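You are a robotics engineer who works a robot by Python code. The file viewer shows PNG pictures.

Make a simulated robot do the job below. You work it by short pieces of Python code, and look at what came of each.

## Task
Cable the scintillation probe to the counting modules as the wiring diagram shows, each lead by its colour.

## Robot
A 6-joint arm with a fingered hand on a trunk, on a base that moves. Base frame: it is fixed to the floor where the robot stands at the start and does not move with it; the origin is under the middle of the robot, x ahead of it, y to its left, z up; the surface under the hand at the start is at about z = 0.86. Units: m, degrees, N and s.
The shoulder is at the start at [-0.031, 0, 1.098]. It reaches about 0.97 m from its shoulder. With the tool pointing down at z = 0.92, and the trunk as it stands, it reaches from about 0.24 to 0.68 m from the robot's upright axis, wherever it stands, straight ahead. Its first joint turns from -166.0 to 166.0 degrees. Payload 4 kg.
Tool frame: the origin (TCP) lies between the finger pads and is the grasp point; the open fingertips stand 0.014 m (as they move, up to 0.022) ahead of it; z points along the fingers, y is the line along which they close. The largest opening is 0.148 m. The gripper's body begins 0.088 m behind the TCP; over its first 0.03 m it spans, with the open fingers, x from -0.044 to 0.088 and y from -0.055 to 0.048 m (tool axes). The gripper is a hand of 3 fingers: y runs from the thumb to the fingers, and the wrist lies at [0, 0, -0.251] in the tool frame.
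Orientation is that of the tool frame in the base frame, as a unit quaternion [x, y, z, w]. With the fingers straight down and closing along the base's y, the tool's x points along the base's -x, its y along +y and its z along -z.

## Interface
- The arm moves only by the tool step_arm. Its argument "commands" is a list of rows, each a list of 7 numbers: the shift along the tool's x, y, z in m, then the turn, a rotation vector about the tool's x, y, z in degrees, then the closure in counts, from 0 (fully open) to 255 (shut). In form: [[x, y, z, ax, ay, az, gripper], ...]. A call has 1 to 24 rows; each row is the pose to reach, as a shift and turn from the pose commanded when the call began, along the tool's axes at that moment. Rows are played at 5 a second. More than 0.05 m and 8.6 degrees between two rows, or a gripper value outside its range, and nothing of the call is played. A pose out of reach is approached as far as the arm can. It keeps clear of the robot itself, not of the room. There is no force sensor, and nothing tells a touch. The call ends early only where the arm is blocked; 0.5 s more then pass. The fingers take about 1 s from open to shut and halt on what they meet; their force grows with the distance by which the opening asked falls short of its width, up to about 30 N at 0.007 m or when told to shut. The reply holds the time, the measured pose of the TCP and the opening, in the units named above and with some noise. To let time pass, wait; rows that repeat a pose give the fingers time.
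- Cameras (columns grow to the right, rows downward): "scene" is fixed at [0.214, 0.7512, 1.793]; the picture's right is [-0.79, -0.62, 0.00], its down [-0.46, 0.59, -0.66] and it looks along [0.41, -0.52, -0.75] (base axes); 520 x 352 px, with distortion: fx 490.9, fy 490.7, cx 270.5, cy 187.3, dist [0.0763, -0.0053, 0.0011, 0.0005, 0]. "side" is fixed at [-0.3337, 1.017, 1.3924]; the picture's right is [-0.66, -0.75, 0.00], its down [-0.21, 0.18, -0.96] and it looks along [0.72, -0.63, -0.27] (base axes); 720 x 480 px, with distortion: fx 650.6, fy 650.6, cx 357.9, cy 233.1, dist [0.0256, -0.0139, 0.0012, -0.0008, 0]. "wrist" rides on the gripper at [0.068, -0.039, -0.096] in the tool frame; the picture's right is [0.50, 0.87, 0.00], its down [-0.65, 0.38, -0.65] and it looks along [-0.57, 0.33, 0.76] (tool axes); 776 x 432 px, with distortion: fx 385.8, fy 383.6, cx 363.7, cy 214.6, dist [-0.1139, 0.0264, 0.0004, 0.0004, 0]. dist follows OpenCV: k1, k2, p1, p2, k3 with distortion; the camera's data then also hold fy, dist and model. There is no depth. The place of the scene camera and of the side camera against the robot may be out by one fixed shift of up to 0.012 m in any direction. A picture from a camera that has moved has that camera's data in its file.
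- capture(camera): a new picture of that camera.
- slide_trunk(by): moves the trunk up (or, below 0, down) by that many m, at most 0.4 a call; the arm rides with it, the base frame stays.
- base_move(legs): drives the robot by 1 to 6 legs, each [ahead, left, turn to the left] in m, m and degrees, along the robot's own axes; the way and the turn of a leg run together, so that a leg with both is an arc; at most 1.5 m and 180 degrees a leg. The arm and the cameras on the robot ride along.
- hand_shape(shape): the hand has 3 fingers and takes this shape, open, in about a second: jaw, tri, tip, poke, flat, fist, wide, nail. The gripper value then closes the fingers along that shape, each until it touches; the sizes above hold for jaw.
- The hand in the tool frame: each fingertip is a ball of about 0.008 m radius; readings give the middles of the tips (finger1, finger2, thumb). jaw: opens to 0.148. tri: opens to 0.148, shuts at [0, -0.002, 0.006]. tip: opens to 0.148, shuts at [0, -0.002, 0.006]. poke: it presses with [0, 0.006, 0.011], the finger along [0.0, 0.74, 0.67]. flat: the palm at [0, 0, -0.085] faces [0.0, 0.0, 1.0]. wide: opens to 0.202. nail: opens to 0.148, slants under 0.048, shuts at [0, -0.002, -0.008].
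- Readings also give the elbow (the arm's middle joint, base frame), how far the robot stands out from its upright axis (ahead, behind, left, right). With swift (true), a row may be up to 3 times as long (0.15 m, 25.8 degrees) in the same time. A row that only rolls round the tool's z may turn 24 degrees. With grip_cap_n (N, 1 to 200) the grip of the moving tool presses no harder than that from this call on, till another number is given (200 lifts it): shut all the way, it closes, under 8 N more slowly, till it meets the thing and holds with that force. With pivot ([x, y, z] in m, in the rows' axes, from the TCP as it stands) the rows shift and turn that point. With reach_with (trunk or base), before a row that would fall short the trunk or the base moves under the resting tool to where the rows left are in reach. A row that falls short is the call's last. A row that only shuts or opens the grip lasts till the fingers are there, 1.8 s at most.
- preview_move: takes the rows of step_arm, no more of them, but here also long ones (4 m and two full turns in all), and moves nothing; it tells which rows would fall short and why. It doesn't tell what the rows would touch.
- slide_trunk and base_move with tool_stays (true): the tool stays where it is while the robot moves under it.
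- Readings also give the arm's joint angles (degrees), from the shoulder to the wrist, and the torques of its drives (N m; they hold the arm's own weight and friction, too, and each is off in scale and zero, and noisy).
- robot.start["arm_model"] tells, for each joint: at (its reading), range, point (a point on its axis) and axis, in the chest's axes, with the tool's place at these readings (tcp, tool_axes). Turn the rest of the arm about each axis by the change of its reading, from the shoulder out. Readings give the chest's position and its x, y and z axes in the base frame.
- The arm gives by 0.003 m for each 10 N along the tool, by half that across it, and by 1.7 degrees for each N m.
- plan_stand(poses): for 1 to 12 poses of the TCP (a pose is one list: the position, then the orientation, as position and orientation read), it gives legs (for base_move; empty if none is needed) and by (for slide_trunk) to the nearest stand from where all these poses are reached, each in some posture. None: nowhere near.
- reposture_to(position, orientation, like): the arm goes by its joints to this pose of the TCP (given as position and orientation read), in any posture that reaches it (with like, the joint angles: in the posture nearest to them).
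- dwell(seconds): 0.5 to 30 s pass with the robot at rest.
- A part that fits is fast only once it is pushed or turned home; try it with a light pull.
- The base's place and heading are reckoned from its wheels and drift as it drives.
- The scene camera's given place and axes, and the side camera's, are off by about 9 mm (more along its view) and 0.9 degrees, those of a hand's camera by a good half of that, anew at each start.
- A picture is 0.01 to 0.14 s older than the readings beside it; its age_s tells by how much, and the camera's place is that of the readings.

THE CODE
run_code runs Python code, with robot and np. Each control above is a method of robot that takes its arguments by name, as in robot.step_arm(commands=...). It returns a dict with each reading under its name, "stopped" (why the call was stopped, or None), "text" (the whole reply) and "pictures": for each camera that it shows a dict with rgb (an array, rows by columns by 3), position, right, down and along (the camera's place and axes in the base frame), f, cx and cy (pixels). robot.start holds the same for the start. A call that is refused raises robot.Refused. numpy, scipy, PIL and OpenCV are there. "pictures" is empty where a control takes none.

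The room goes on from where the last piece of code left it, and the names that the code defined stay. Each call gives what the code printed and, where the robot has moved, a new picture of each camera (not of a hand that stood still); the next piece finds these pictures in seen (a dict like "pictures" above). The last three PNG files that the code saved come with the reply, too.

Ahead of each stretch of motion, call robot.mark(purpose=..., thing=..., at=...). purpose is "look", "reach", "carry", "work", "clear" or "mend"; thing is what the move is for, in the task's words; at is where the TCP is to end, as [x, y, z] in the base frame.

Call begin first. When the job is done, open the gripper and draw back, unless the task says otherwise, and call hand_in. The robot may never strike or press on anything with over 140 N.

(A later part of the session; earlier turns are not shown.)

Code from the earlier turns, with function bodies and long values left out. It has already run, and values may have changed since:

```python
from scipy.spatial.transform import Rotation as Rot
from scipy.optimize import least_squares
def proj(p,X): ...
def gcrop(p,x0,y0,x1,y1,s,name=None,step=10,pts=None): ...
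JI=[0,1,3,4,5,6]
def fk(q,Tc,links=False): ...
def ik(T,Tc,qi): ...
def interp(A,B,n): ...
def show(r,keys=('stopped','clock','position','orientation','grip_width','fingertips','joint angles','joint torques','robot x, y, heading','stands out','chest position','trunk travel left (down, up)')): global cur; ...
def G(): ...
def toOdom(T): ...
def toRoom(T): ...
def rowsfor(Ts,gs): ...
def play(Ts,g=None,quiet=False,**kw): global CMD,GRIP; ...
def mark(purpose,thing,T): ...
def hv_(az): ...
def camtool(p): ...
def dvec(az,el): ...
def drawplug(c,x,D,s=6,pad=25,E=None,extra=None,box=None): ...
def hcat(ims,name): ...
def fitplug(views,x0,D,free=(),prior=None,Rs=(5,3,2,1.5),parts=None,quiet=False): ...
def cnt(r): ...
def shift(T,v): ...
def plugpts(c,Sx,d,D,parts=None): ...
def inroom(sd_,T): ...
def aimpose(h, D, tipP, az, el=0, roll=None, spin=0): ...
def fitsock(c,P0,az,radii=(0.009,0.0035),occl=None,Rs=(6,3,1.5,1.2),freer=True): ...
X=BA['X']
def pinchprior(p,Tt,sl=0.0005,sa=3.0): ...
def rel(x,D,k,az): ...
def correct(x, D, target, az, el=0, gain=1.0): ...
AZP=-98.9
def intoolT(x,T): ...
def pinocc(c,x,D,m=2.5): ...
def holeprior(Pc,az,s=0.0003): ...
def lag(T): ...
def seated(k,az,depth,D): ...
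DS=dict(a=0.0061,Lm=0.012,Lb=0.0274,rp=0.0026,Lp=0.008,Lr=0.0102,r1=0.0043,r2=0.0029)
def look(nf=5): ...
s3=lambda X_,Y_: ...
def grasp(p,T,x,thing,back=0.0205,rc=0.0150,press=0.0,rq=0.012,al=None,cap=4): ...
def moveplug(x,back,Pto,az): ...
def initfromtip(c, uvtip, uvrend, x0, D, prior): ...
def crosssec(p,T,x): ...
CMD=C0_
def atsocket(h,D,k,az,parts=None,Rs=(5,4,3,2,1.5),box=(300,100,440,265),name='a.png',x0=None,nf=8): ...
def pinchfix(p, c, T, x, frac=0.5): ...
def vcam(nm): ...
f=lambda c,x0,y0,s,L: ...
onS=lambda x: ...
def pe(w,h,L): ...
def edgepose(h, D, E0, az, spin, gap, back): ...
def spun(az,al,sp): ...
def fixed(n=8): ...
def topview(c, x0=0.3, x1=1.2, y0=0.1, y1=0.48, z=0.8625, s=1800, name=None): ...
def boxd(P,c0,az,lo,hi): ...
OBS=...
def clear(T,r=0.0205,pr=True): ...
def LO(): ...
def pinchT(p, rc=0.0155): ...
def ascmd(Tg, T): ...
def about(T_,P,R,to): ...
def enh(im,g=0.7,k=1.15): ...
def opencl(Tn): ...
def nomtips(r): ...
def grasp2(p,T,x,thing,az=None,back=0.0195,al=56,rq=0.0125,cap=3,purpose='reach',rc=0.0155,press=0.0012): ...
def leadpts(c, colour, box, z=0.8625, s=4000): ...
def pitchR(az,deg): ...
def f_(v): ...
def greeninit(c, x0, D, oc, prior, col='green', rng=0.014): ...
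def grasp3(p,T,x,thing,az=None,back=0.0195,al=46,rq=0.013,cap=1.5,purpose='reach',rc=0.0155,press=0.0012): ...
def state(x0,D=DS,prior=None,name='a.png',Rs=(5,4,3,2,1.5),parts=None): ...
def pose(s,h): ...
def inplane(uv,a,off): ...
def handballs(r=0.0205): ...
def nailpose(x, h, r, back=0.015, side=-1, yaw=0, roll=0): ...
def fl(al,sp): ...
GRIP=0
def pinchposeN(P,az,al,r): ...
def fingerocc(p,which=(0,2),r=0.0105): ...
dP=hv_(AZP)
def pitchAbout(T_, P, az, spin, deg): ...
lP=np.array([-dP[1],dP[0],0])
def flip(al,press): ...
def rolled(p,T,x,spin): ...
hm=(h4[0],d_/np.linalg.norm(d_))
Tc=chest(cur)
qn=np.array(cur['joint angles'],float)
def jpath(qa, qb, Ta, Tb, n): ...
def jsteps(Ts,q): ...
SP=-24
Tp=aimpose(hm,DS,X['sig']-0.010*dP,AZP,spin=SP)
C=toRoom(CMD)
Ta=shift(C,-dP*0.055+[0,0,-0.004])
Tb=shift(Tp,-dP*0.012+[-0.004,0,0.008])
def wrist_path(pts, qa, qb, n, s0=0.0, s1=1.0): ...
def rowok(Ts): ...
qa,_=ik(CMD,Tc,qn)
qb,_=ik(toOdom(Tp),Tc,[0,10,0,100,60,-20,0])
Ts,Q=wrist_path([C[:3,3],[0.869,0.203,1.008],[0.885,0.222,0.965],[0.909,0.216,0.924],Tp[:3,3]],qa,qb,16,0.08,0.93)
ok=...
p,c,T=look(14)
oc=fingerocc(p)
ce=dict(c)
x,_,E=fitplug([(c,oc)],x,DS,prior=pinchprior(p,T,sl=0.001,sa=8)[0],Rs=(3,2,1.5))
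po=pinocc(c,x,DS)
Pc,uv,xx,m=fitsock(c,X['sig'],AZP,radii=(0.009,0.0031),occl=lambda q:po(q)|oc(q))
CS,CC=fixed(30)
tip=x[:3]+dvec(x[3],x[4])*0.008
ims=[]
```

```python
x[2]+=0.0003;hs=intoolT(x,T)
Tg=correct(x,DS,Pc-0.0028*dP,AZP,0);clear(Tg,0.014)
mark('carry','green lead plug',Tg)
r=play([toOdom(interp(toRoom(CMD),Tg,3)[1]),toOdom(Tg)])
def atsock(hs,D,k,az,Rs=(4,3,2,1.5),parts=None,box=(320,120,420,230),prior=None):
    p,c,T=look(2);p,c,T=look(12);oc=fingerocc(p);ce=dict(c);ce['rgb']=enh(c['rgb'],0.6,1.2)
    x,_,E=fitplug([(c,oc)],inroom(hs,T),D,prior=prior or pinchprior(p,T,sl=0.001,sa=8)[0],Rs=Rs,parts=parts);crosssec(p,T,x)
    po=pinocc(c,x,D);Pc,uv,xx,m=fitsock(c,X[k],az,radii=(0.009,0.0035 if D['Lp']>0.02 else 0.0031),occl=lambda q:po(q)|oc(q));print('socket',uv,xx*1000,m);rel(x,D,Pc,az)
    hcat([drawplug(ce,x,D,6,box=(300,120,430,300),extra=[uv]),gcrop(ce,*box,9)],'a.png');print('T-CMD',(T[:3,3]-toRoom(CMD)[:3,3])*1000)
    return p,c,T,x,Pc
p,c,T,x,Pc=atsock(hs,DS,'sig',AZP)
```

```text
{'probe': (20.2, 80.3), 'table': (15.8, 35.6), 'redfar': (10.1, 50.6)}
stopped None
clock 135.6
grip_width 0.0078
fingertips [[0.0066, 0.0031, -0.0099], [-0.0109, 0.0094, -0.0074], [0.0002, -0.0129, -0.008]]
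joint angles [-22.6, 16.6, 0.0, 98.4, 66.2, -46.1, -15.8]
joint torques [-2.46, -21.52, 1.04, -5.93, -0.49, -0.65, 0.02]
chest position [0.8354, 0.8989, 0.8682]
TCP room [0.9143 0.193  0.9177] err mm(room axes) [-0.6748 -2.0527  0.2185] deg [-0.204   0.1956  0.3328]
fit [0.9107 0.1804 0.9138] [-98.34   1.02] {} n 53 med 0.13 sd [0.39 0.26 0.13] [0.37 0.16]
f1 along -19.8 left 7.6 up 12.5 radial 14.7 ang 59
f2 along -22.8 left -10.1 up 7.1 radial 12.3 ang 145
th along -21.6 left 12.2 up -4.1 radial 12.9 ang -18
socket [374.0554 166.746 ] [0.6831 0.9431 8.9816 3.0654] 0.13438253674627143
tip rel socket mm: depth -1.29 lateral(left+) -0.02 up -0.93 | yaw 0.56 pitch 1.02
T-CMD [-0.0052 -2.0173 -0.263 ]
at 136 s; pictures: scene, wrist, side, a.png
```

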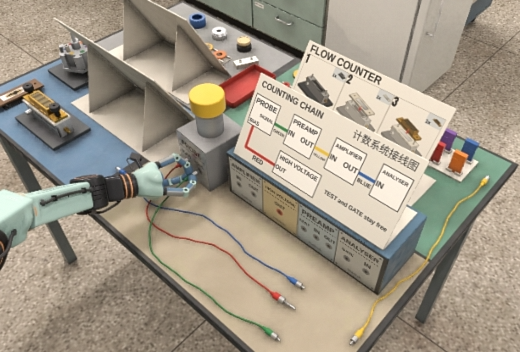

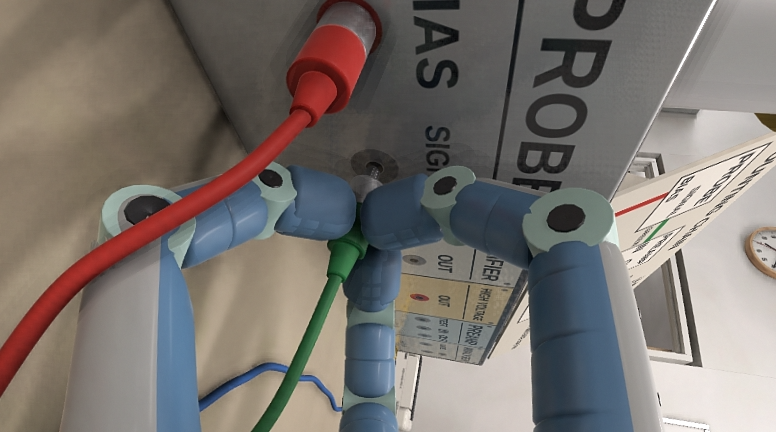

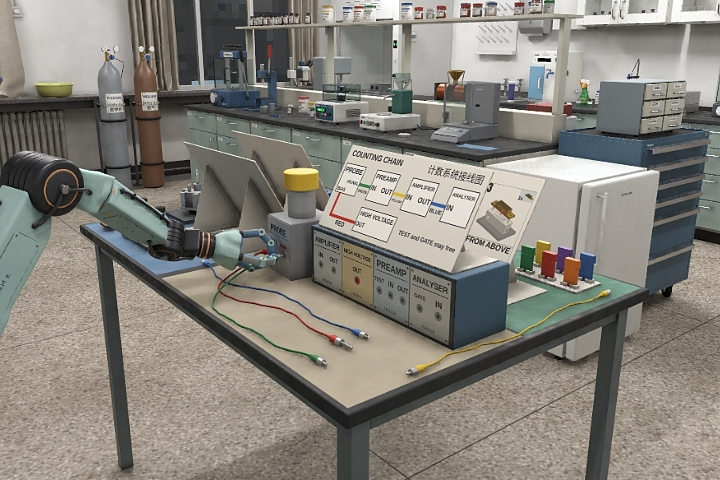

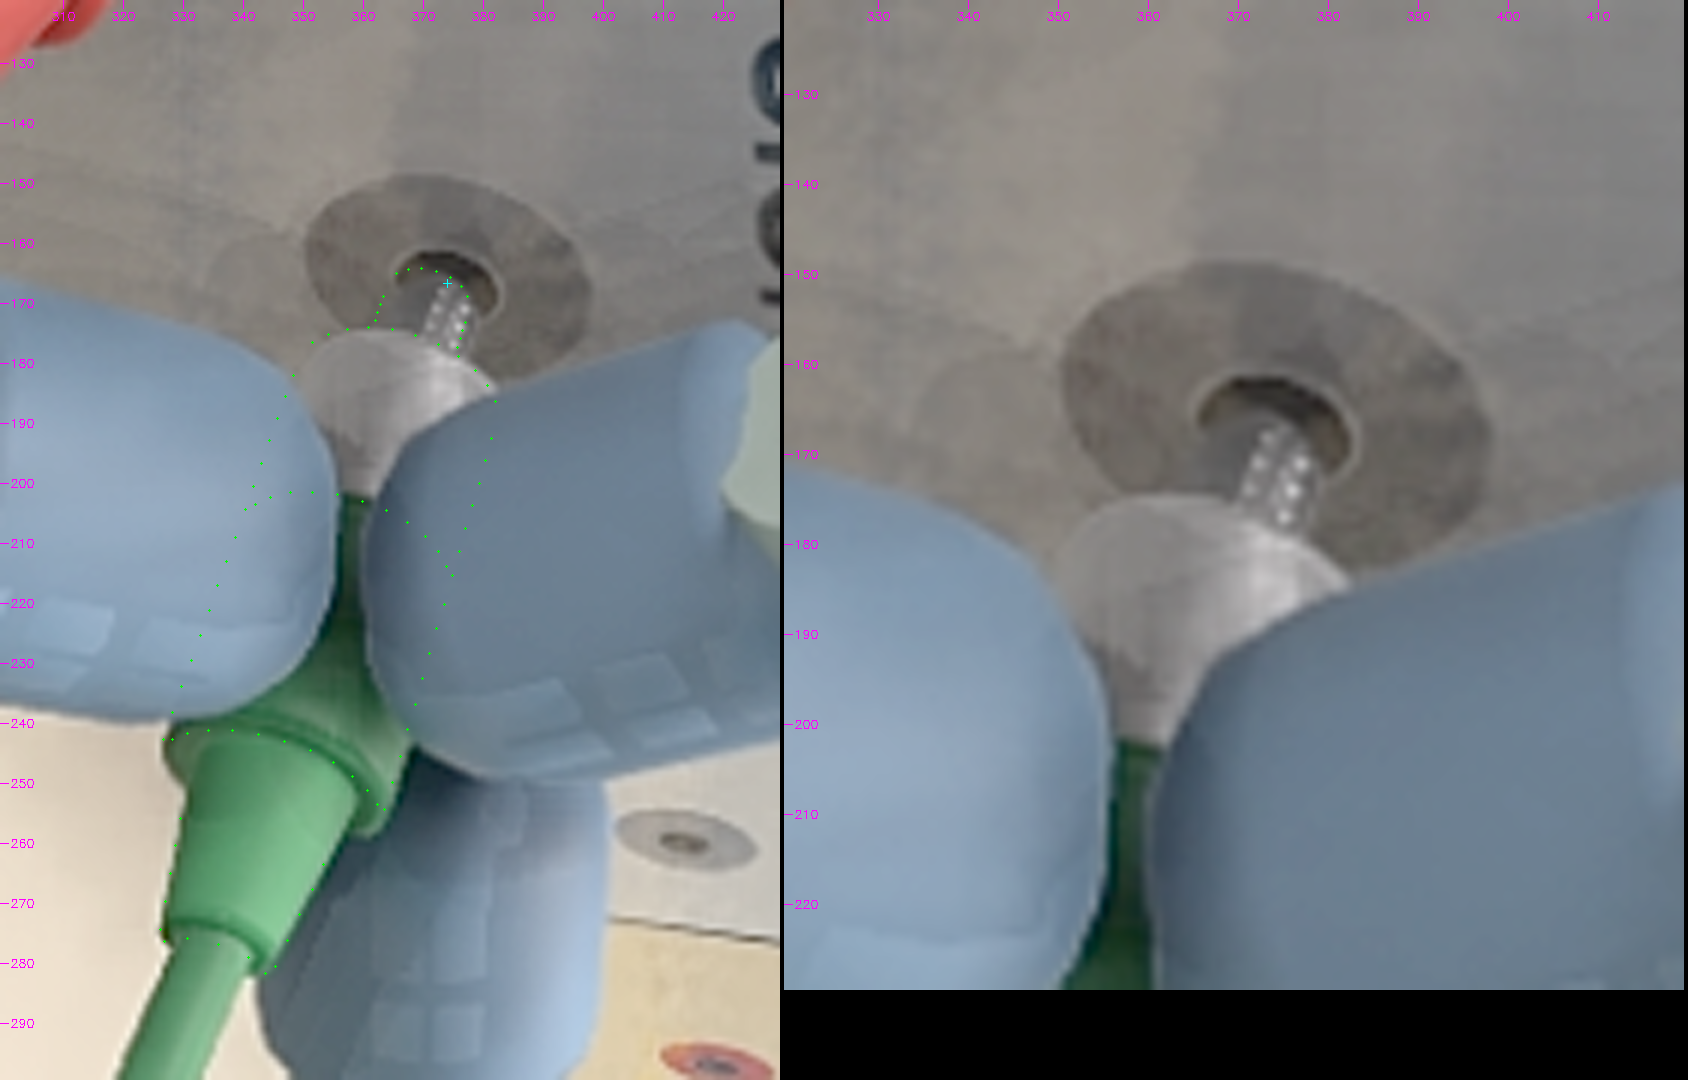

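```python
hs=intoolT(x,T);C=shift(toRoom(CMD),[0,0,0.0007])
Ts=[shift(C,dP*s) for s in (0.0003,0.002,0.004,0.006)]
mark('work','green lead plug into PROBE SIGNAL',Ts[-1]);tq0=np.array(cur['joint torques'])
r=play([toOdom(t) for t in Ts]);print(np.array(cur['joint torques'])-tq0)
p,c,T,x,Pc=atsock(hs,DS,'sig',AZP,Rs=(6,4,3,2,1.5),parts=('metal','col','ring','rear','sh','relief','rend'))
```

```text
stopped None
clock 136.7
grip_width 0.0085
fingertips [[0.0082, 0.0049, -0.0095], [-0.011, 0.0078, -0.0077], [0.0002, -0.0129, -0.008]]
joint angles [-22.3, 17.1, 0.0, 97.3, 66.6, -45.6, -16.4]
joint torques [-1.99, -21.21, 1.11, -6.63, -0.59, -0.61, 0.01]
chest position [0.8355, 0.8988, 0.8682]
TCP room [0.914  0.1871 0.919 ] err mm(room axes) [-0.0408 -2.048   0.8185] deg [-0.2492  0.1164  0.2637]
[ 0.47  0.31  0.07 -0.7  -0.1   0.04 -0.01]
fit [0.9153 0.1783 0.9159] [-94.27   2.71] {} n 43 med 0.2 sd [0.29 0.22 0.14] [0.52 0.28]
f1 along -15.3 left 4.2 up 13.3 radial 14.0 ang 72
f2 along -21.2 left -12.2 up 4.6 radial 13.0 ang 159
th along -18.4 left 8.9 up -5.4 radial 10.4 ang -31
socket [368.6911 176.9379] [-0.0514  0.1317  9.0551  3.1   ] 0.006686133282363373
tip rel socket mm: depth 0.07 lateral(left+) 6.12 up 2.26 | yaw 4.63 pitch 2.71
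T-CMD [ 0.5479 -0.3214 -0.6178]
at 137 s; pictures: scene, wrist, side, a.png
```

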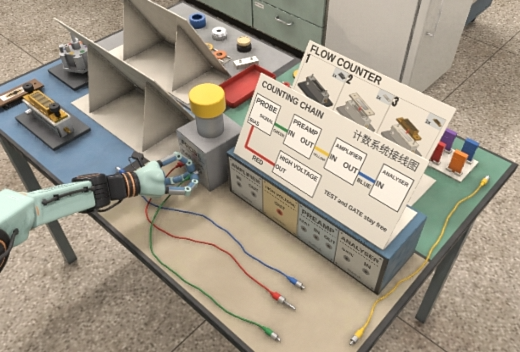

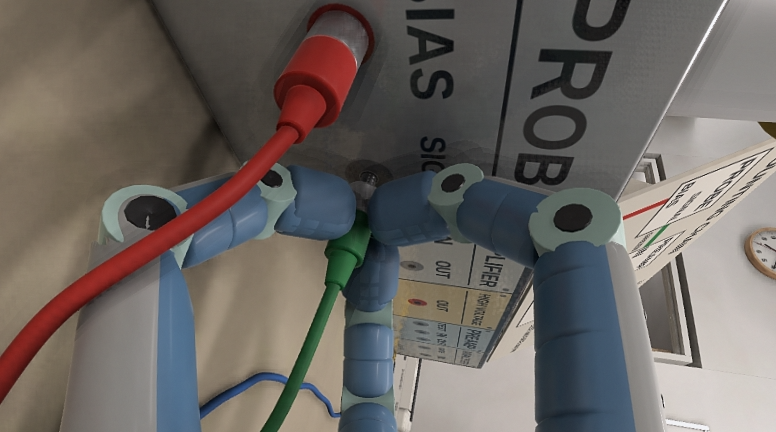

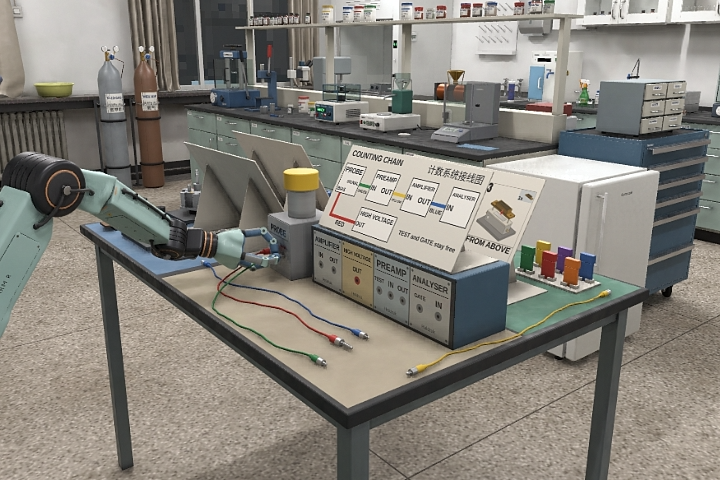

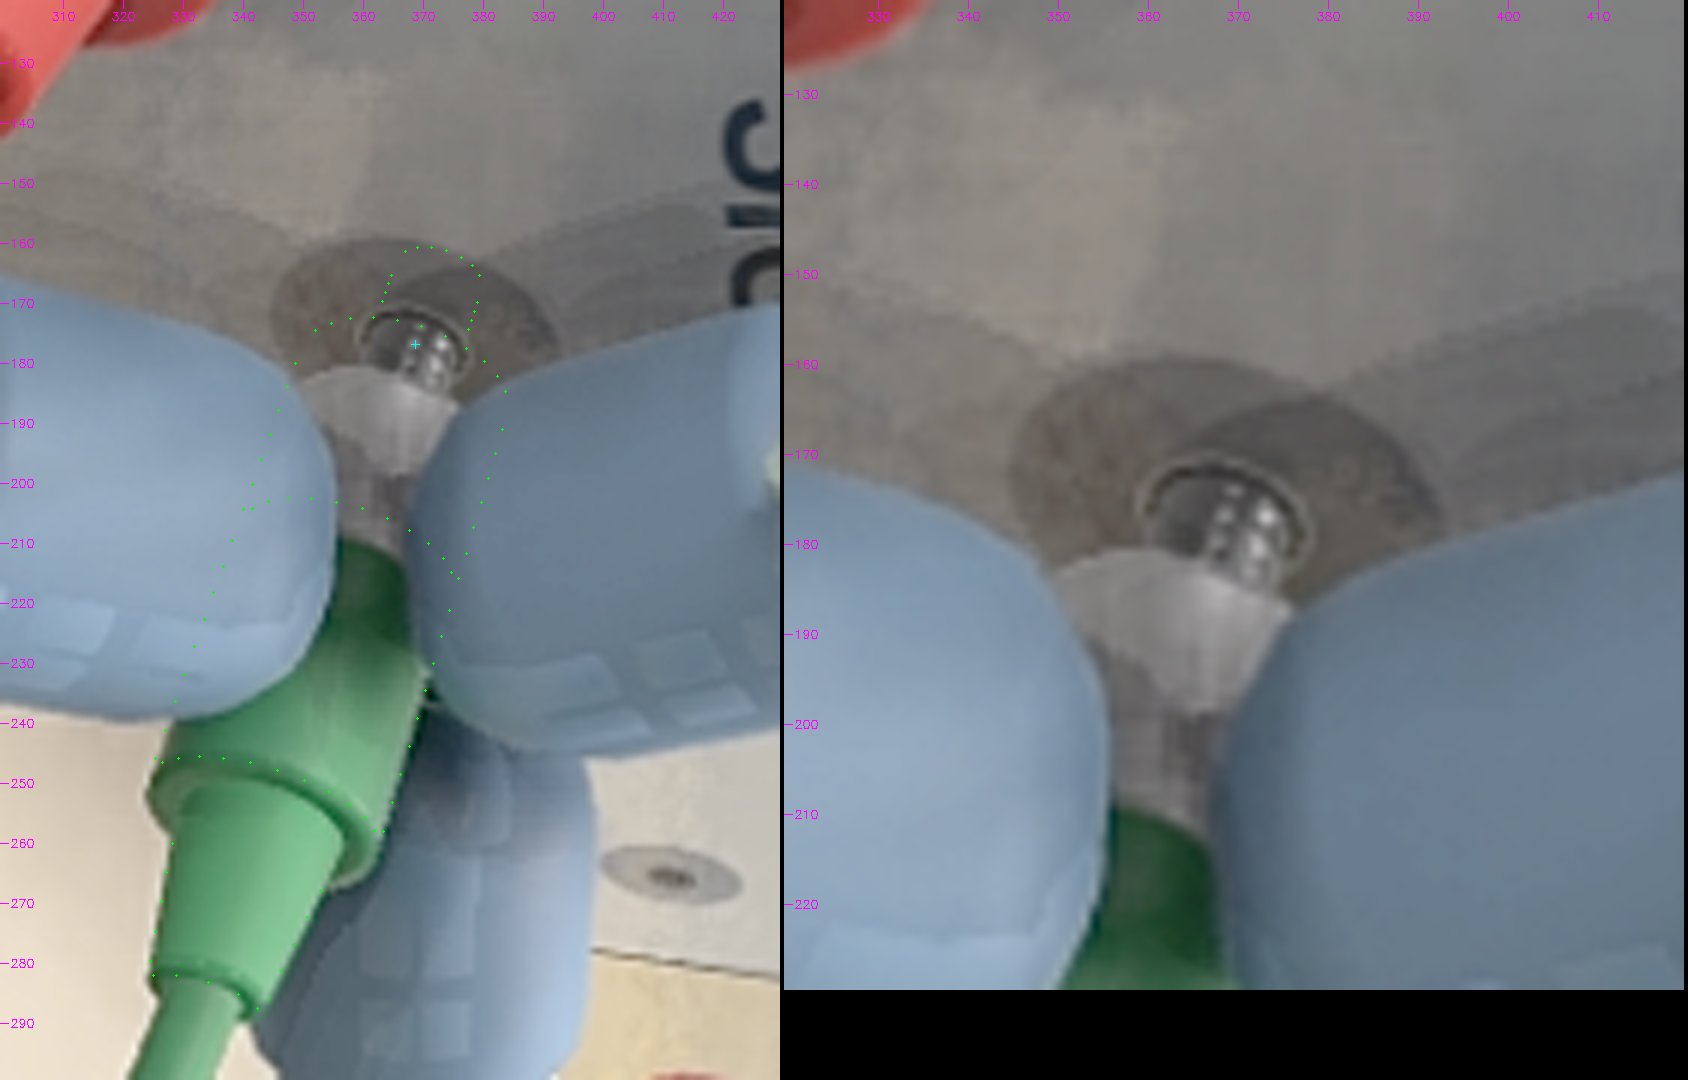

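```python
oc=fingerocc(p);hp=holeprior(Pc,AZP)
x0=initfromtip(c,(369.5,175.5),(334,286),seated('sig',AZP,0.001,DS),DS,hp);print(x0)
x,_,E=fitplug([(c,oc)],x0,DS,prior=hp,Rs=(4,3,2,1.5),parts=('metal','col','ring','rear','sh','relief','rend'));rel(x,DS,Pc,AZP);rolled(p,T,x,SP)
x2,_,E=fitplug([(c,oc)],x0,DS,prior=pinchprior(p,T,sl=0.001,sa=8)[0],Rs=(4,3,2,1.5),parts=('metal','col','ring','rear','sh','relief','rend'));rel(x2,DS,Pc,AZP);rolled(p,T,x2,SP)
ce=dict(c);ce['rgb']=enh(c['rgb'],0.6,1.2);hcat([drawplug(ce,x,DS,6,box=(300,140,430,300),extra=proj(camtool(p),p['tips']))],'a.png')
```

```text
[   0.91      0.1784    0.914  -100.6708    0.1707]
fit [0.9101 0.1789 0.914 ] [-99.44   0.79] {} n 51 med 0.27 sd [0.27 0.2  0.12] [0.4  0.26]
tip rel socket mm: depth 0.34 lateral(left+) 0.20 up 0.13 | yaw -0.54 pitch 0.79
f1 along -16.3 left 1.3 up 16.6 radial 16.7
f2 along -20.5 left -10.5 up 1.6 radial 10.6
th along -19.2 left 13.1 up 1.3 radial 13.1
fit [0.9108 0.1793 0.9142] [-100.34    0.33] {} n 51 med 0.14 sd [0.35 0.24 0.14] [0.42 0.28]
tip rel socket mm: depth -0.23 lateral(left+) 0.66 up 0.20 | yaw -1.44 pitch 0.33
f1 along -16.0 left 0.6 up 16.1 radial 16.1
f2 along -19.8 left -11.1 up 1.0 radial 11.2
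th along -18.8 left 12.4 up 0.7 radial 12.4
at 137 s; pictures: a.png
```

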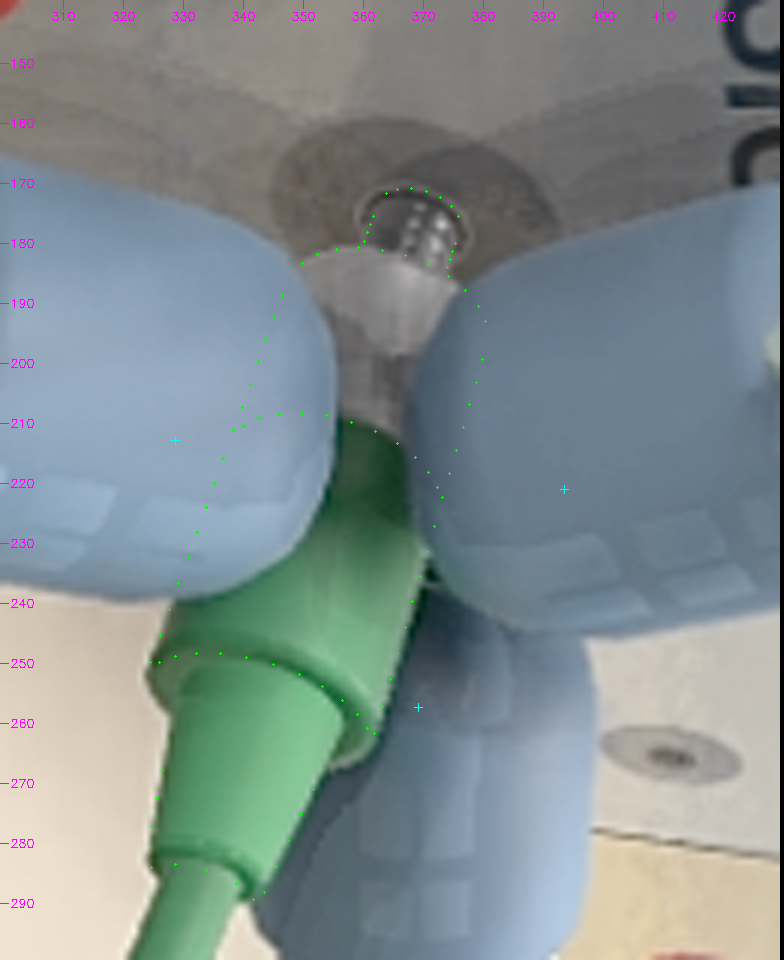

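```python
hs=intoolT(x,T);tq0=np.array(cur['joint torques'])
mark('work','green lead plug into PROBE SIGNAL',toRoom(CMD))
r=play([CMD,CMD],[cnt(0.0085)]*2,grip_cap_n=12);print(np.array(cur['joint torques'])-tq0)
NOPIN=('metal','col','ring','rear','sh','relief','rend')
p,c,T,x,Pc=atsock(hs,DS,'sig',AZP,Rs=(6,4,3,2,1.5),parts=NOPIN)
```

```text
stopped None
clock 137.6
grip_width 0.0074
fingertips [[0.0064, 0.0045, -0.0094], [-0.011, 0.0078, -0.0077], [0.0002, -0.0129, -0.008]]
joint angles [-22.3, 17.1, 0.0, 97.3, 66.5, -45.6, -16.4]
joint torques [-2.38, -21.98, 1.06, -6.53, -0.61, -0.66, -0.04]
chest position [0.8355, 0.8989, 0.8682]
TCP room [0.9139 0.1873 0.9189] err mm(room axes) [-0.151  -1.8535  0.7185] deg [-0.2492  0.1164  0.2637]
[-0.39 -0.77 -0.05  0.1  -0.02 -0.05 -0.05]
fit [0.9106 0.1792 0.914 ] [-100.18    0.02] {} n 48 med 0.15 sd [0.36 0.25 0.16] [0.43 0.28]
f1 along -16.8 left 6.1 up 12.8 radial 14.2 ang 65
f2 along -20.1 left -9.7 up 5.2 radial 11.0 ang 152
th along -19.1 left 11.7 up -4.7 radial 12.6 ang -22
socket [368.9834 176.2107] [0.144  0.0025 9.0278 3.1   ] 0.040279934127159585
tip rel socket mm: depth -0.02 lateral(left+) 0.31 up 0.17 | yaw -1.28 pitch 0.02
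T-CMD [ 0.4523 -0.2142 -0.8702]
at 138 s; pictures: scene, wrist, side, a.png
```

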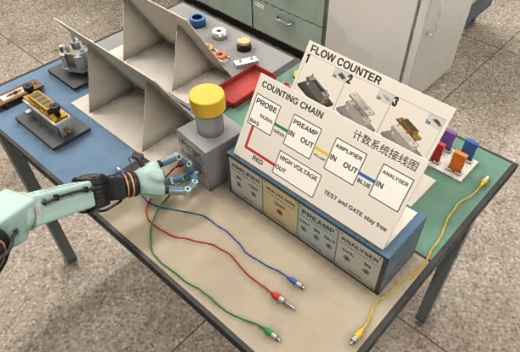

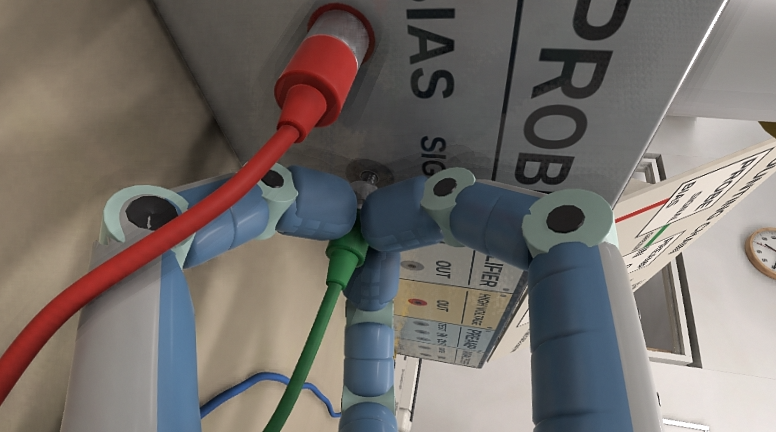

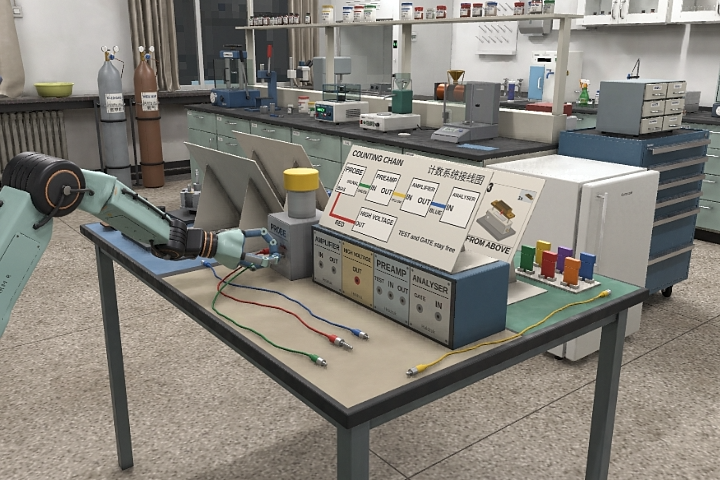

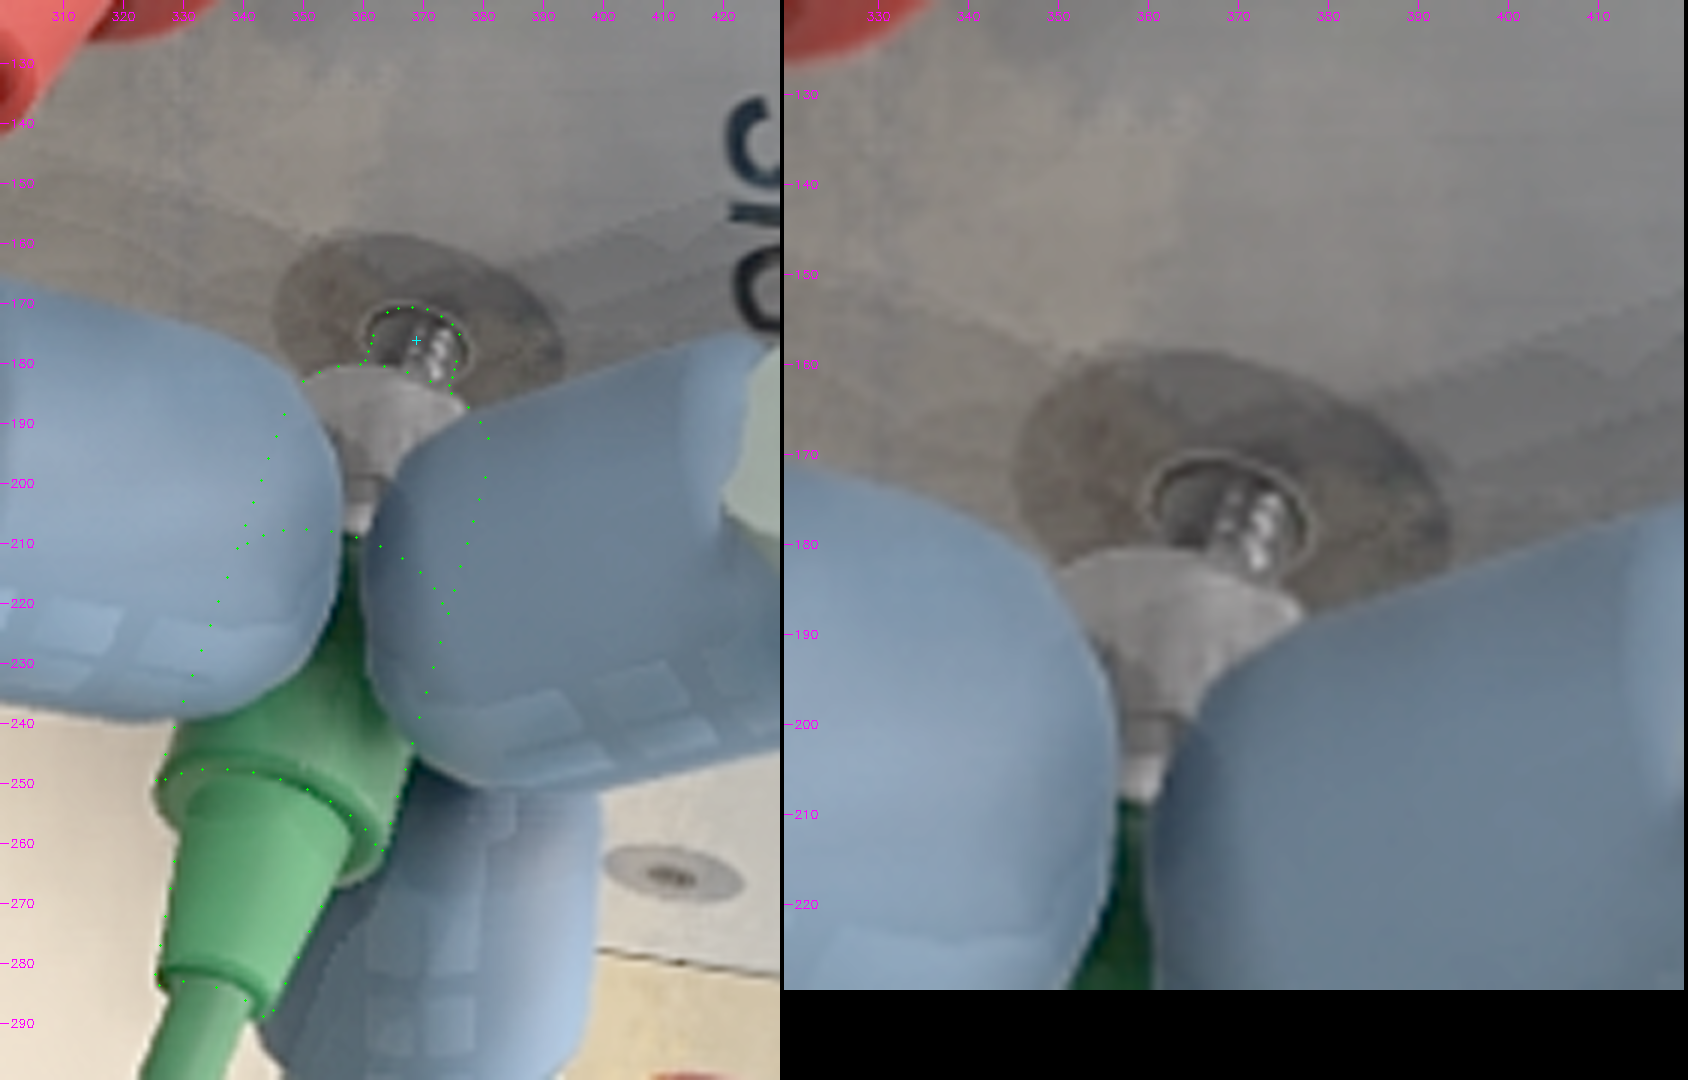

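```python
hs=intoolT(x,T);C=toRoom(CMD);tq0=np.array(cur['joint torques'])
Ts=[shift(C,dP*s) for s in (0.001,0.003,0.005)]
mark('work','green lead plug into PROBE SIGNAL',Ts[-1])
r=play([toOdom(t) for t in Ts]);print(np.array(cur['joint torques'])-tq0)
def seatfit(k,az,D,depths=np.arange(-0.001,0.0095,0.001),parts=('col','ring','rear','relief','rend'),box=(300,140,430,310)):
    p,c,T=look(2);p,c,T=look(12);oc=fingerocc(p);ce=dict(c);ce['rgb']=enh(c['rgb'],0.6,1.2)
    po=pinocc(c,seated(k,az,0.004 if D['Lp']<0.02 else 0.012,D),D)
    Pc,uv,xx,m=fitsock(c,X[k],az,radii=(0.009,),occl=lambda q:po(q)|oc(q),freer=False);print('socket',uv,xx*1000,m)
    hp=holeprior(Pc,az,0.0005);best=None
    for dd in depths:
        x0=np.r_[Pc+hv_(az)*(dd-D['Lp']),az,0];x,_,E=fitplug([(c,oc)],x0,D,prior=hp,Rs=(4,3,2,1.5),parts=parts,quiet=True)
        sc=sum(((np.abs(((proj(c,P)-e)*n).sum(1))<0.6)&ok).sum() for (t,P),(e,n,ok) in zip(plugpts(c,x[:3],dvec(x[3],x[4]),D,parts),E[0]))
        if best is None or sc>best[0]: best=(sc,x)
    x=best[1];print('score',best[0]);rel(x,D,Pc,az);crosssec(p,T,x);print('gap mm %.1f'%(-(x[:3]-Pc)@hv_(az)*1e3),'T-CMD',(T[:3,3]-toRoom(CMD)[:3,3])*1000)
    hcat([drawplug(ce,x,D,6,box=box,extra=[uv]),gcrop(ce,320,140,420,250,9)],'a.png');return p,c,T,x,Pc
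p,c,T,x,Pc=seatfit('sig',AZP,DS)
```

```text
stopped None
clock 138.7
grip_width 0.0071
fingertips [[0.0061, 0.0049, -0.0111], [-0.011, 0.0078, -0.0077], [0.0001, -0.0114, -0.0083]]
joint angles [-22.2, 17.6, 0.0, 96.6, 66.9, -45.4, -16.9]
joint torques [-1.75, -22.17, 0.97, -7.53, -1.04, -0.51, 0.0]
chest position [0.8355, 0.8993, 0.8682]
TCP room [0.9131 0.1858 0.9178] err mm(room axes) [-0.2039  1.6417 -0.3815] deg [-0.3801  0.0132  0.2666]
[ 0.63 -0.19 -0.09 -1.   -0.43  0.15  0.04]
socket [369.9279 182.5304] [-0.4722  0.2429  8.9994] 0.04366542978803665
score 16
tip rel socket mm: depth 3.60 lateral(left+) 2.59 up 1.83 | yaw 37.65 pitch 15.06
f1 along -7.3 left 21.1 up 15.6 radial 26.2 ang 37
f2 along -20.1 left 10.1 up 10.6 radial 14.6 ang 46
th along -9.3 left 25.4 up -1.3 radial 25.4 ang -3
gap mm 2.5 T-CMD [ 1.2626  2.5323 -1.296 ]
at 139 s; pictures: scene, wrist, side, a.png
```

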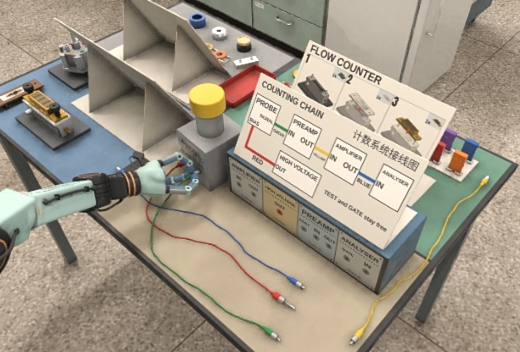

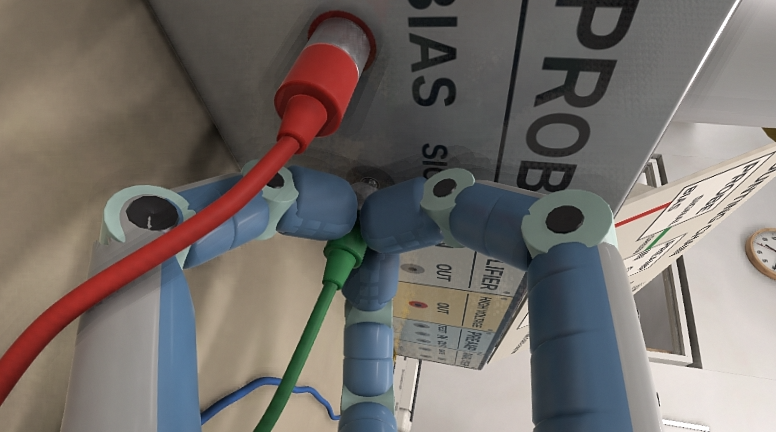

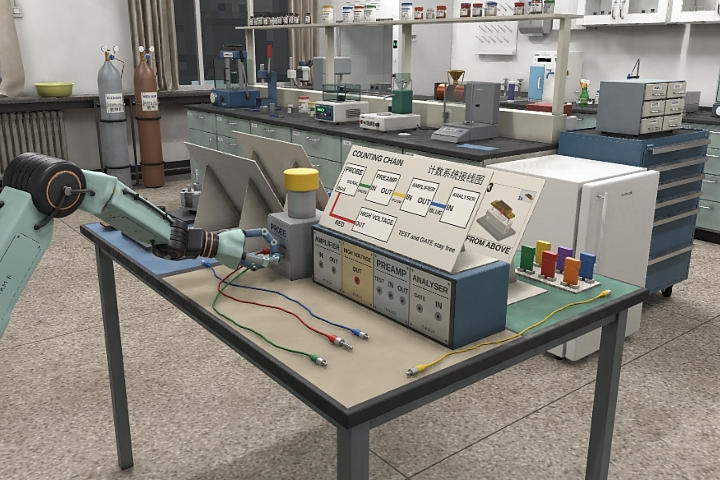

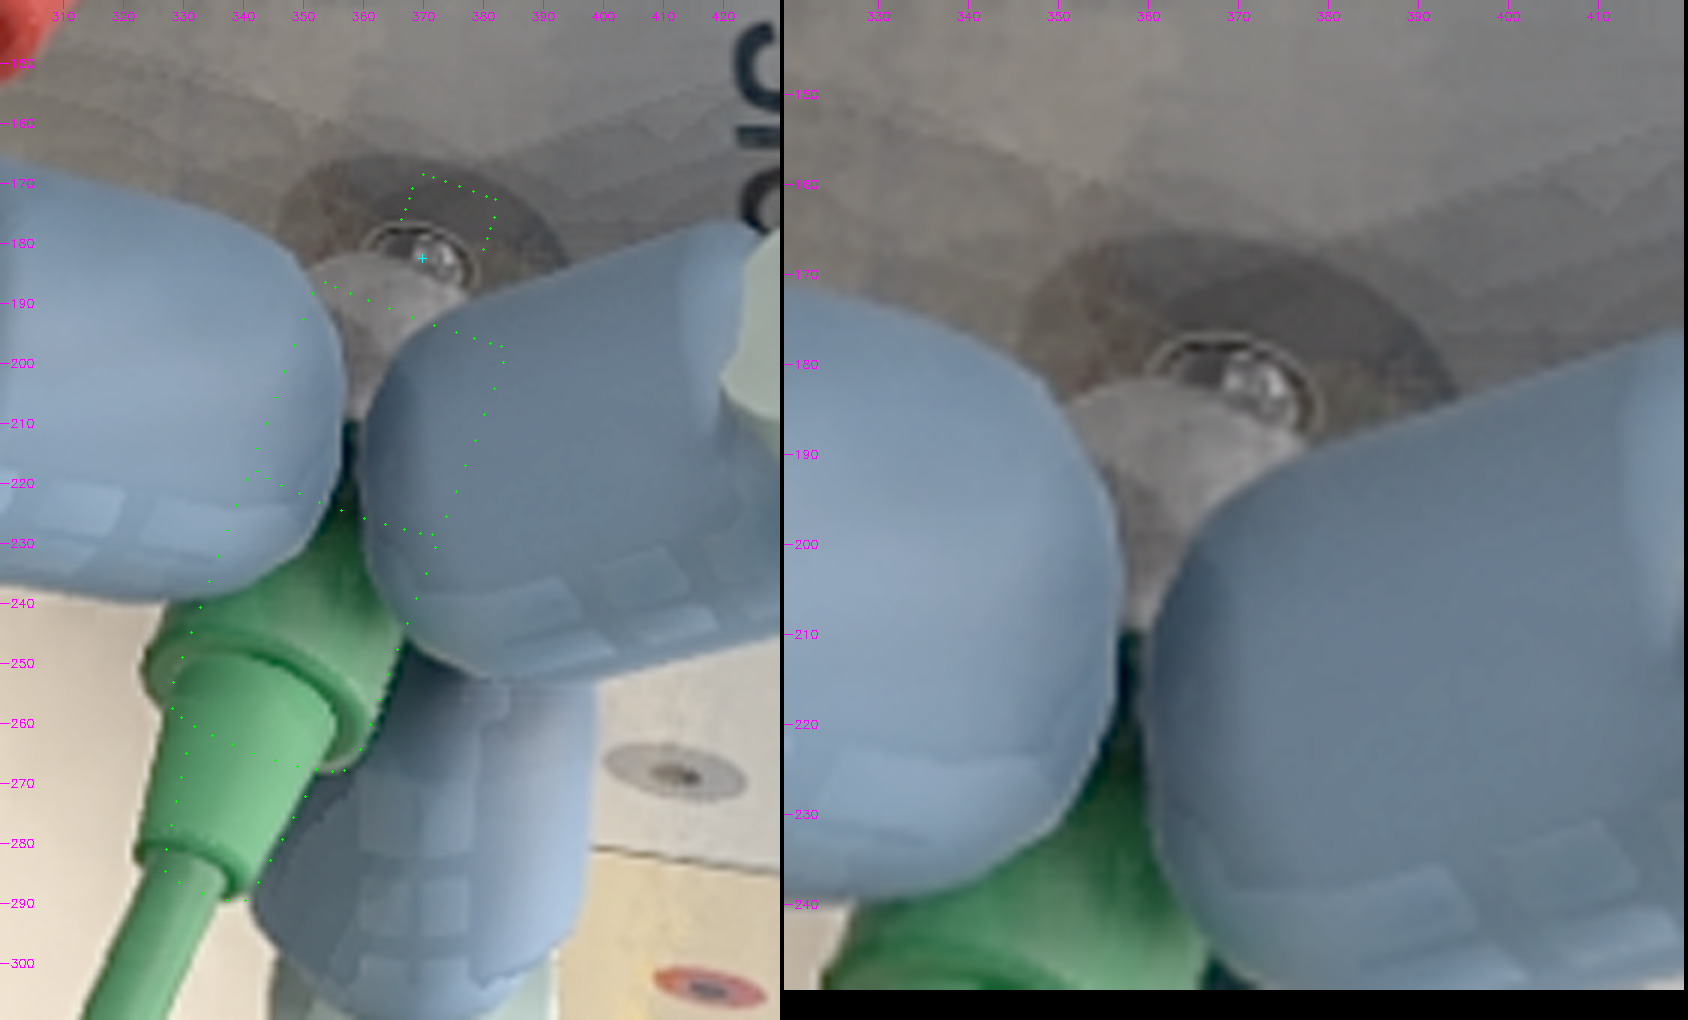

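```python
oc=fingerocc(p)
def hp2(Pc,az,s=0.0005,sa=4):
    f=holeprior(Pc,az,s);return lambda x:f(x)+[((x[3]-az+180)%360-180)/sa,x[4]/sa]
x0=inroom(hs,T);x0[:3]+=-0.0006*dP
x,_,E=fitplug([(c,oc)],x0,DS,prior=lambda v:hp2(Pc,AZP,0.001)(v)+list(pinchprior(p,T,sl=0.001,sa=20)[0](v)),Rs=(4,3,2,1.5),parts=NOPIN);rel(x,DS,Pc,AZP);rolled(p,T,x,SP)
ce=dict(c);ce['rgb']=enh(c['rgb'],0.6,1.2);hcat([drawplug(ce,x,DS,6,box=(300,140,430,300),extra=proj(camtool(p),p['tips']))],'a.png')
```

```text
fit [0.9101 0.1775 0.9137] [-101.65    1.73] {} n 49 med 0.22 sd [0.37 0.25 0.15] [0.42 0.29]
tip rel socket mm: depth 1.73 lateral(left+) 0.49 up -0.15 | yaw -2.75 pitch 1.73
f1 along -17.8 left -0.1 up 15.1 radial 15.1
f2 along -19.4 left -11.0 up 1.3 radial 11.1
th along -19.2 left 11.2 up 1.7 radial 11.3
at 139 s; pictures: a.png
```

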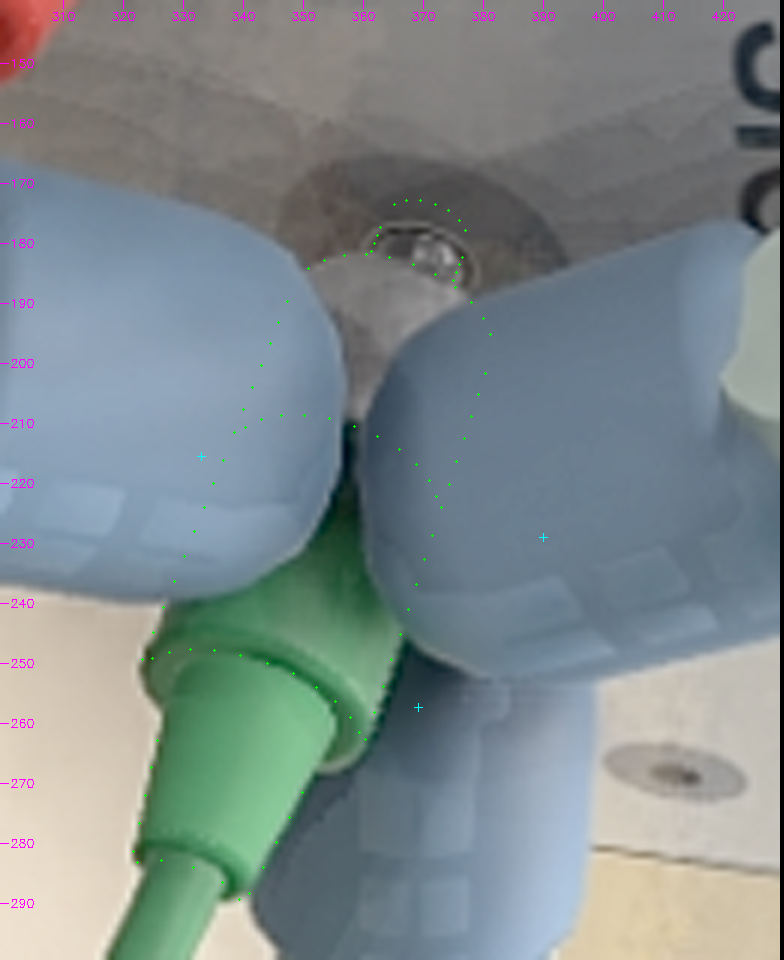

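```python
hs=intoolT(x,T);C=toRoom(CMD);tq0=np.array(cur['joint torques']);cor=np.array([0,0,0.0006])-lP*0.0008
Ts=[shift(C,dP*s+cor*min(1,s/0.003)) for s in (0.0015,0.004,0.0065)]
mark('work','green lead plug into PROBE SIGNAL',Ts[-1])
r=play([toOdom(t) for t in Ts]);print(np.array(cur['joint torques'])-tq0)
def seatfit(hs,k,az,D,back=(0,0.002,0.004),parts=('col','ring','rear','relief','rend'),box=(300,140,430,310)):
    p,c,T=look(2);p,c,T=look(12);oc=fingerocc(p);ce=dict(c);ce['rgb']=enh(c['rgb'],0.6,1.2)
    po=pinocc(c,inroom(hs,T),D)
    Pc,uv,xx,m=fitsock(c,X[k],az,radii=(0.009,),occl=lambda q:po(q)|oc(q),freer=False);print('socket',uv,xx*1000,m)
    best=None;pp=pinchprior(p,T,sl=0.001,sa=20)[0]
    for b in back:
        x0=inroom(hs,T);x0[:3]-=b*hv_(az);x,_,E=fitplug([(c,oc)],x0,D,prior=lambda v:hp2(Pc,az,0.001,2.5)(v)+list(pp(v)),Rs=(4,3,2,1.5),parts=parts,quiet=True)
        sc=sum(((np.abs(((proj(c,P)-e)*n).sum(1))<0.7)&ok).sum() for (t,P),(e,n,ok) in zip(plugpts(c,x[:3],dvec(x[3],x[4]),D,parts),E[0]))
        if best is None or sc>best[0]: best=(sc,x)
    x=best[1];print('score',best[0]);rel(x,D,Pc,az);crosssec(p,T,x);print('gap mm %.1f'%(-(x[:3]-Pc)@hv_(az)*1e3),'T-CMD',(T[:3,3]-toRoom(CMD)[:3,3])*1000)
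    hcat([drawplug(ce,x,D,6,box=box,extra=[uv]),gcrop(ce,320,140,420,250,9)],'a.png');return p,c,T,x,Pc
p,c,T,x,Pc=seatfit(hs,'sig',AZP,DS)
```

```text
stopped None
clock 139.5
grip_width 0.0075
fingertips [[0.0043, 0.0031, -0.0141], [-0.012, 0.0086, -0.0067], [0.0005, -0.0132, -0.007]]
joint angles [-21.8, 18.1, 0.0, 95.4, 67.6, -44.6, -17.8]
joint torques [-1.01, -23.09, 1.01, -8.9, -1.26, -0.77, -0.08]
chest position [0.835, 0.8997, 0.8675]
TCP room [0.9116 0.1801 0.9186] err mm(room axes) [ 0.0839  2.2541 -0.1815] deg [ 0.0746 -0.1812  0.2039]
[ 0.74 -0.92  0.04 -1.37 -0.22 -0.26 -0.08]
socket [364.8171 192.9956] [ 0.8079 -0.1694  9.0009] 0.03210377341332993
score 30
tip rel socket mm: depth 4.31 lateral(left+) 0.34 up 0.15 | yaw -0.95 pitch 4.18
f1 along -16.3 left 5.0 up 12.9 radial 13.8 ang 69
f2 along -14.3 left -12.3 up 6.0 radial 13.7 ang 154
th along -13.6 left 10.7 up -4.1 radial 11.5 ang -21
gap mm 3.7 T-CMD [ 0.8693  2.1534 -2.3907]
at 140 s; pictures: scene, wrist, side, a.png
```

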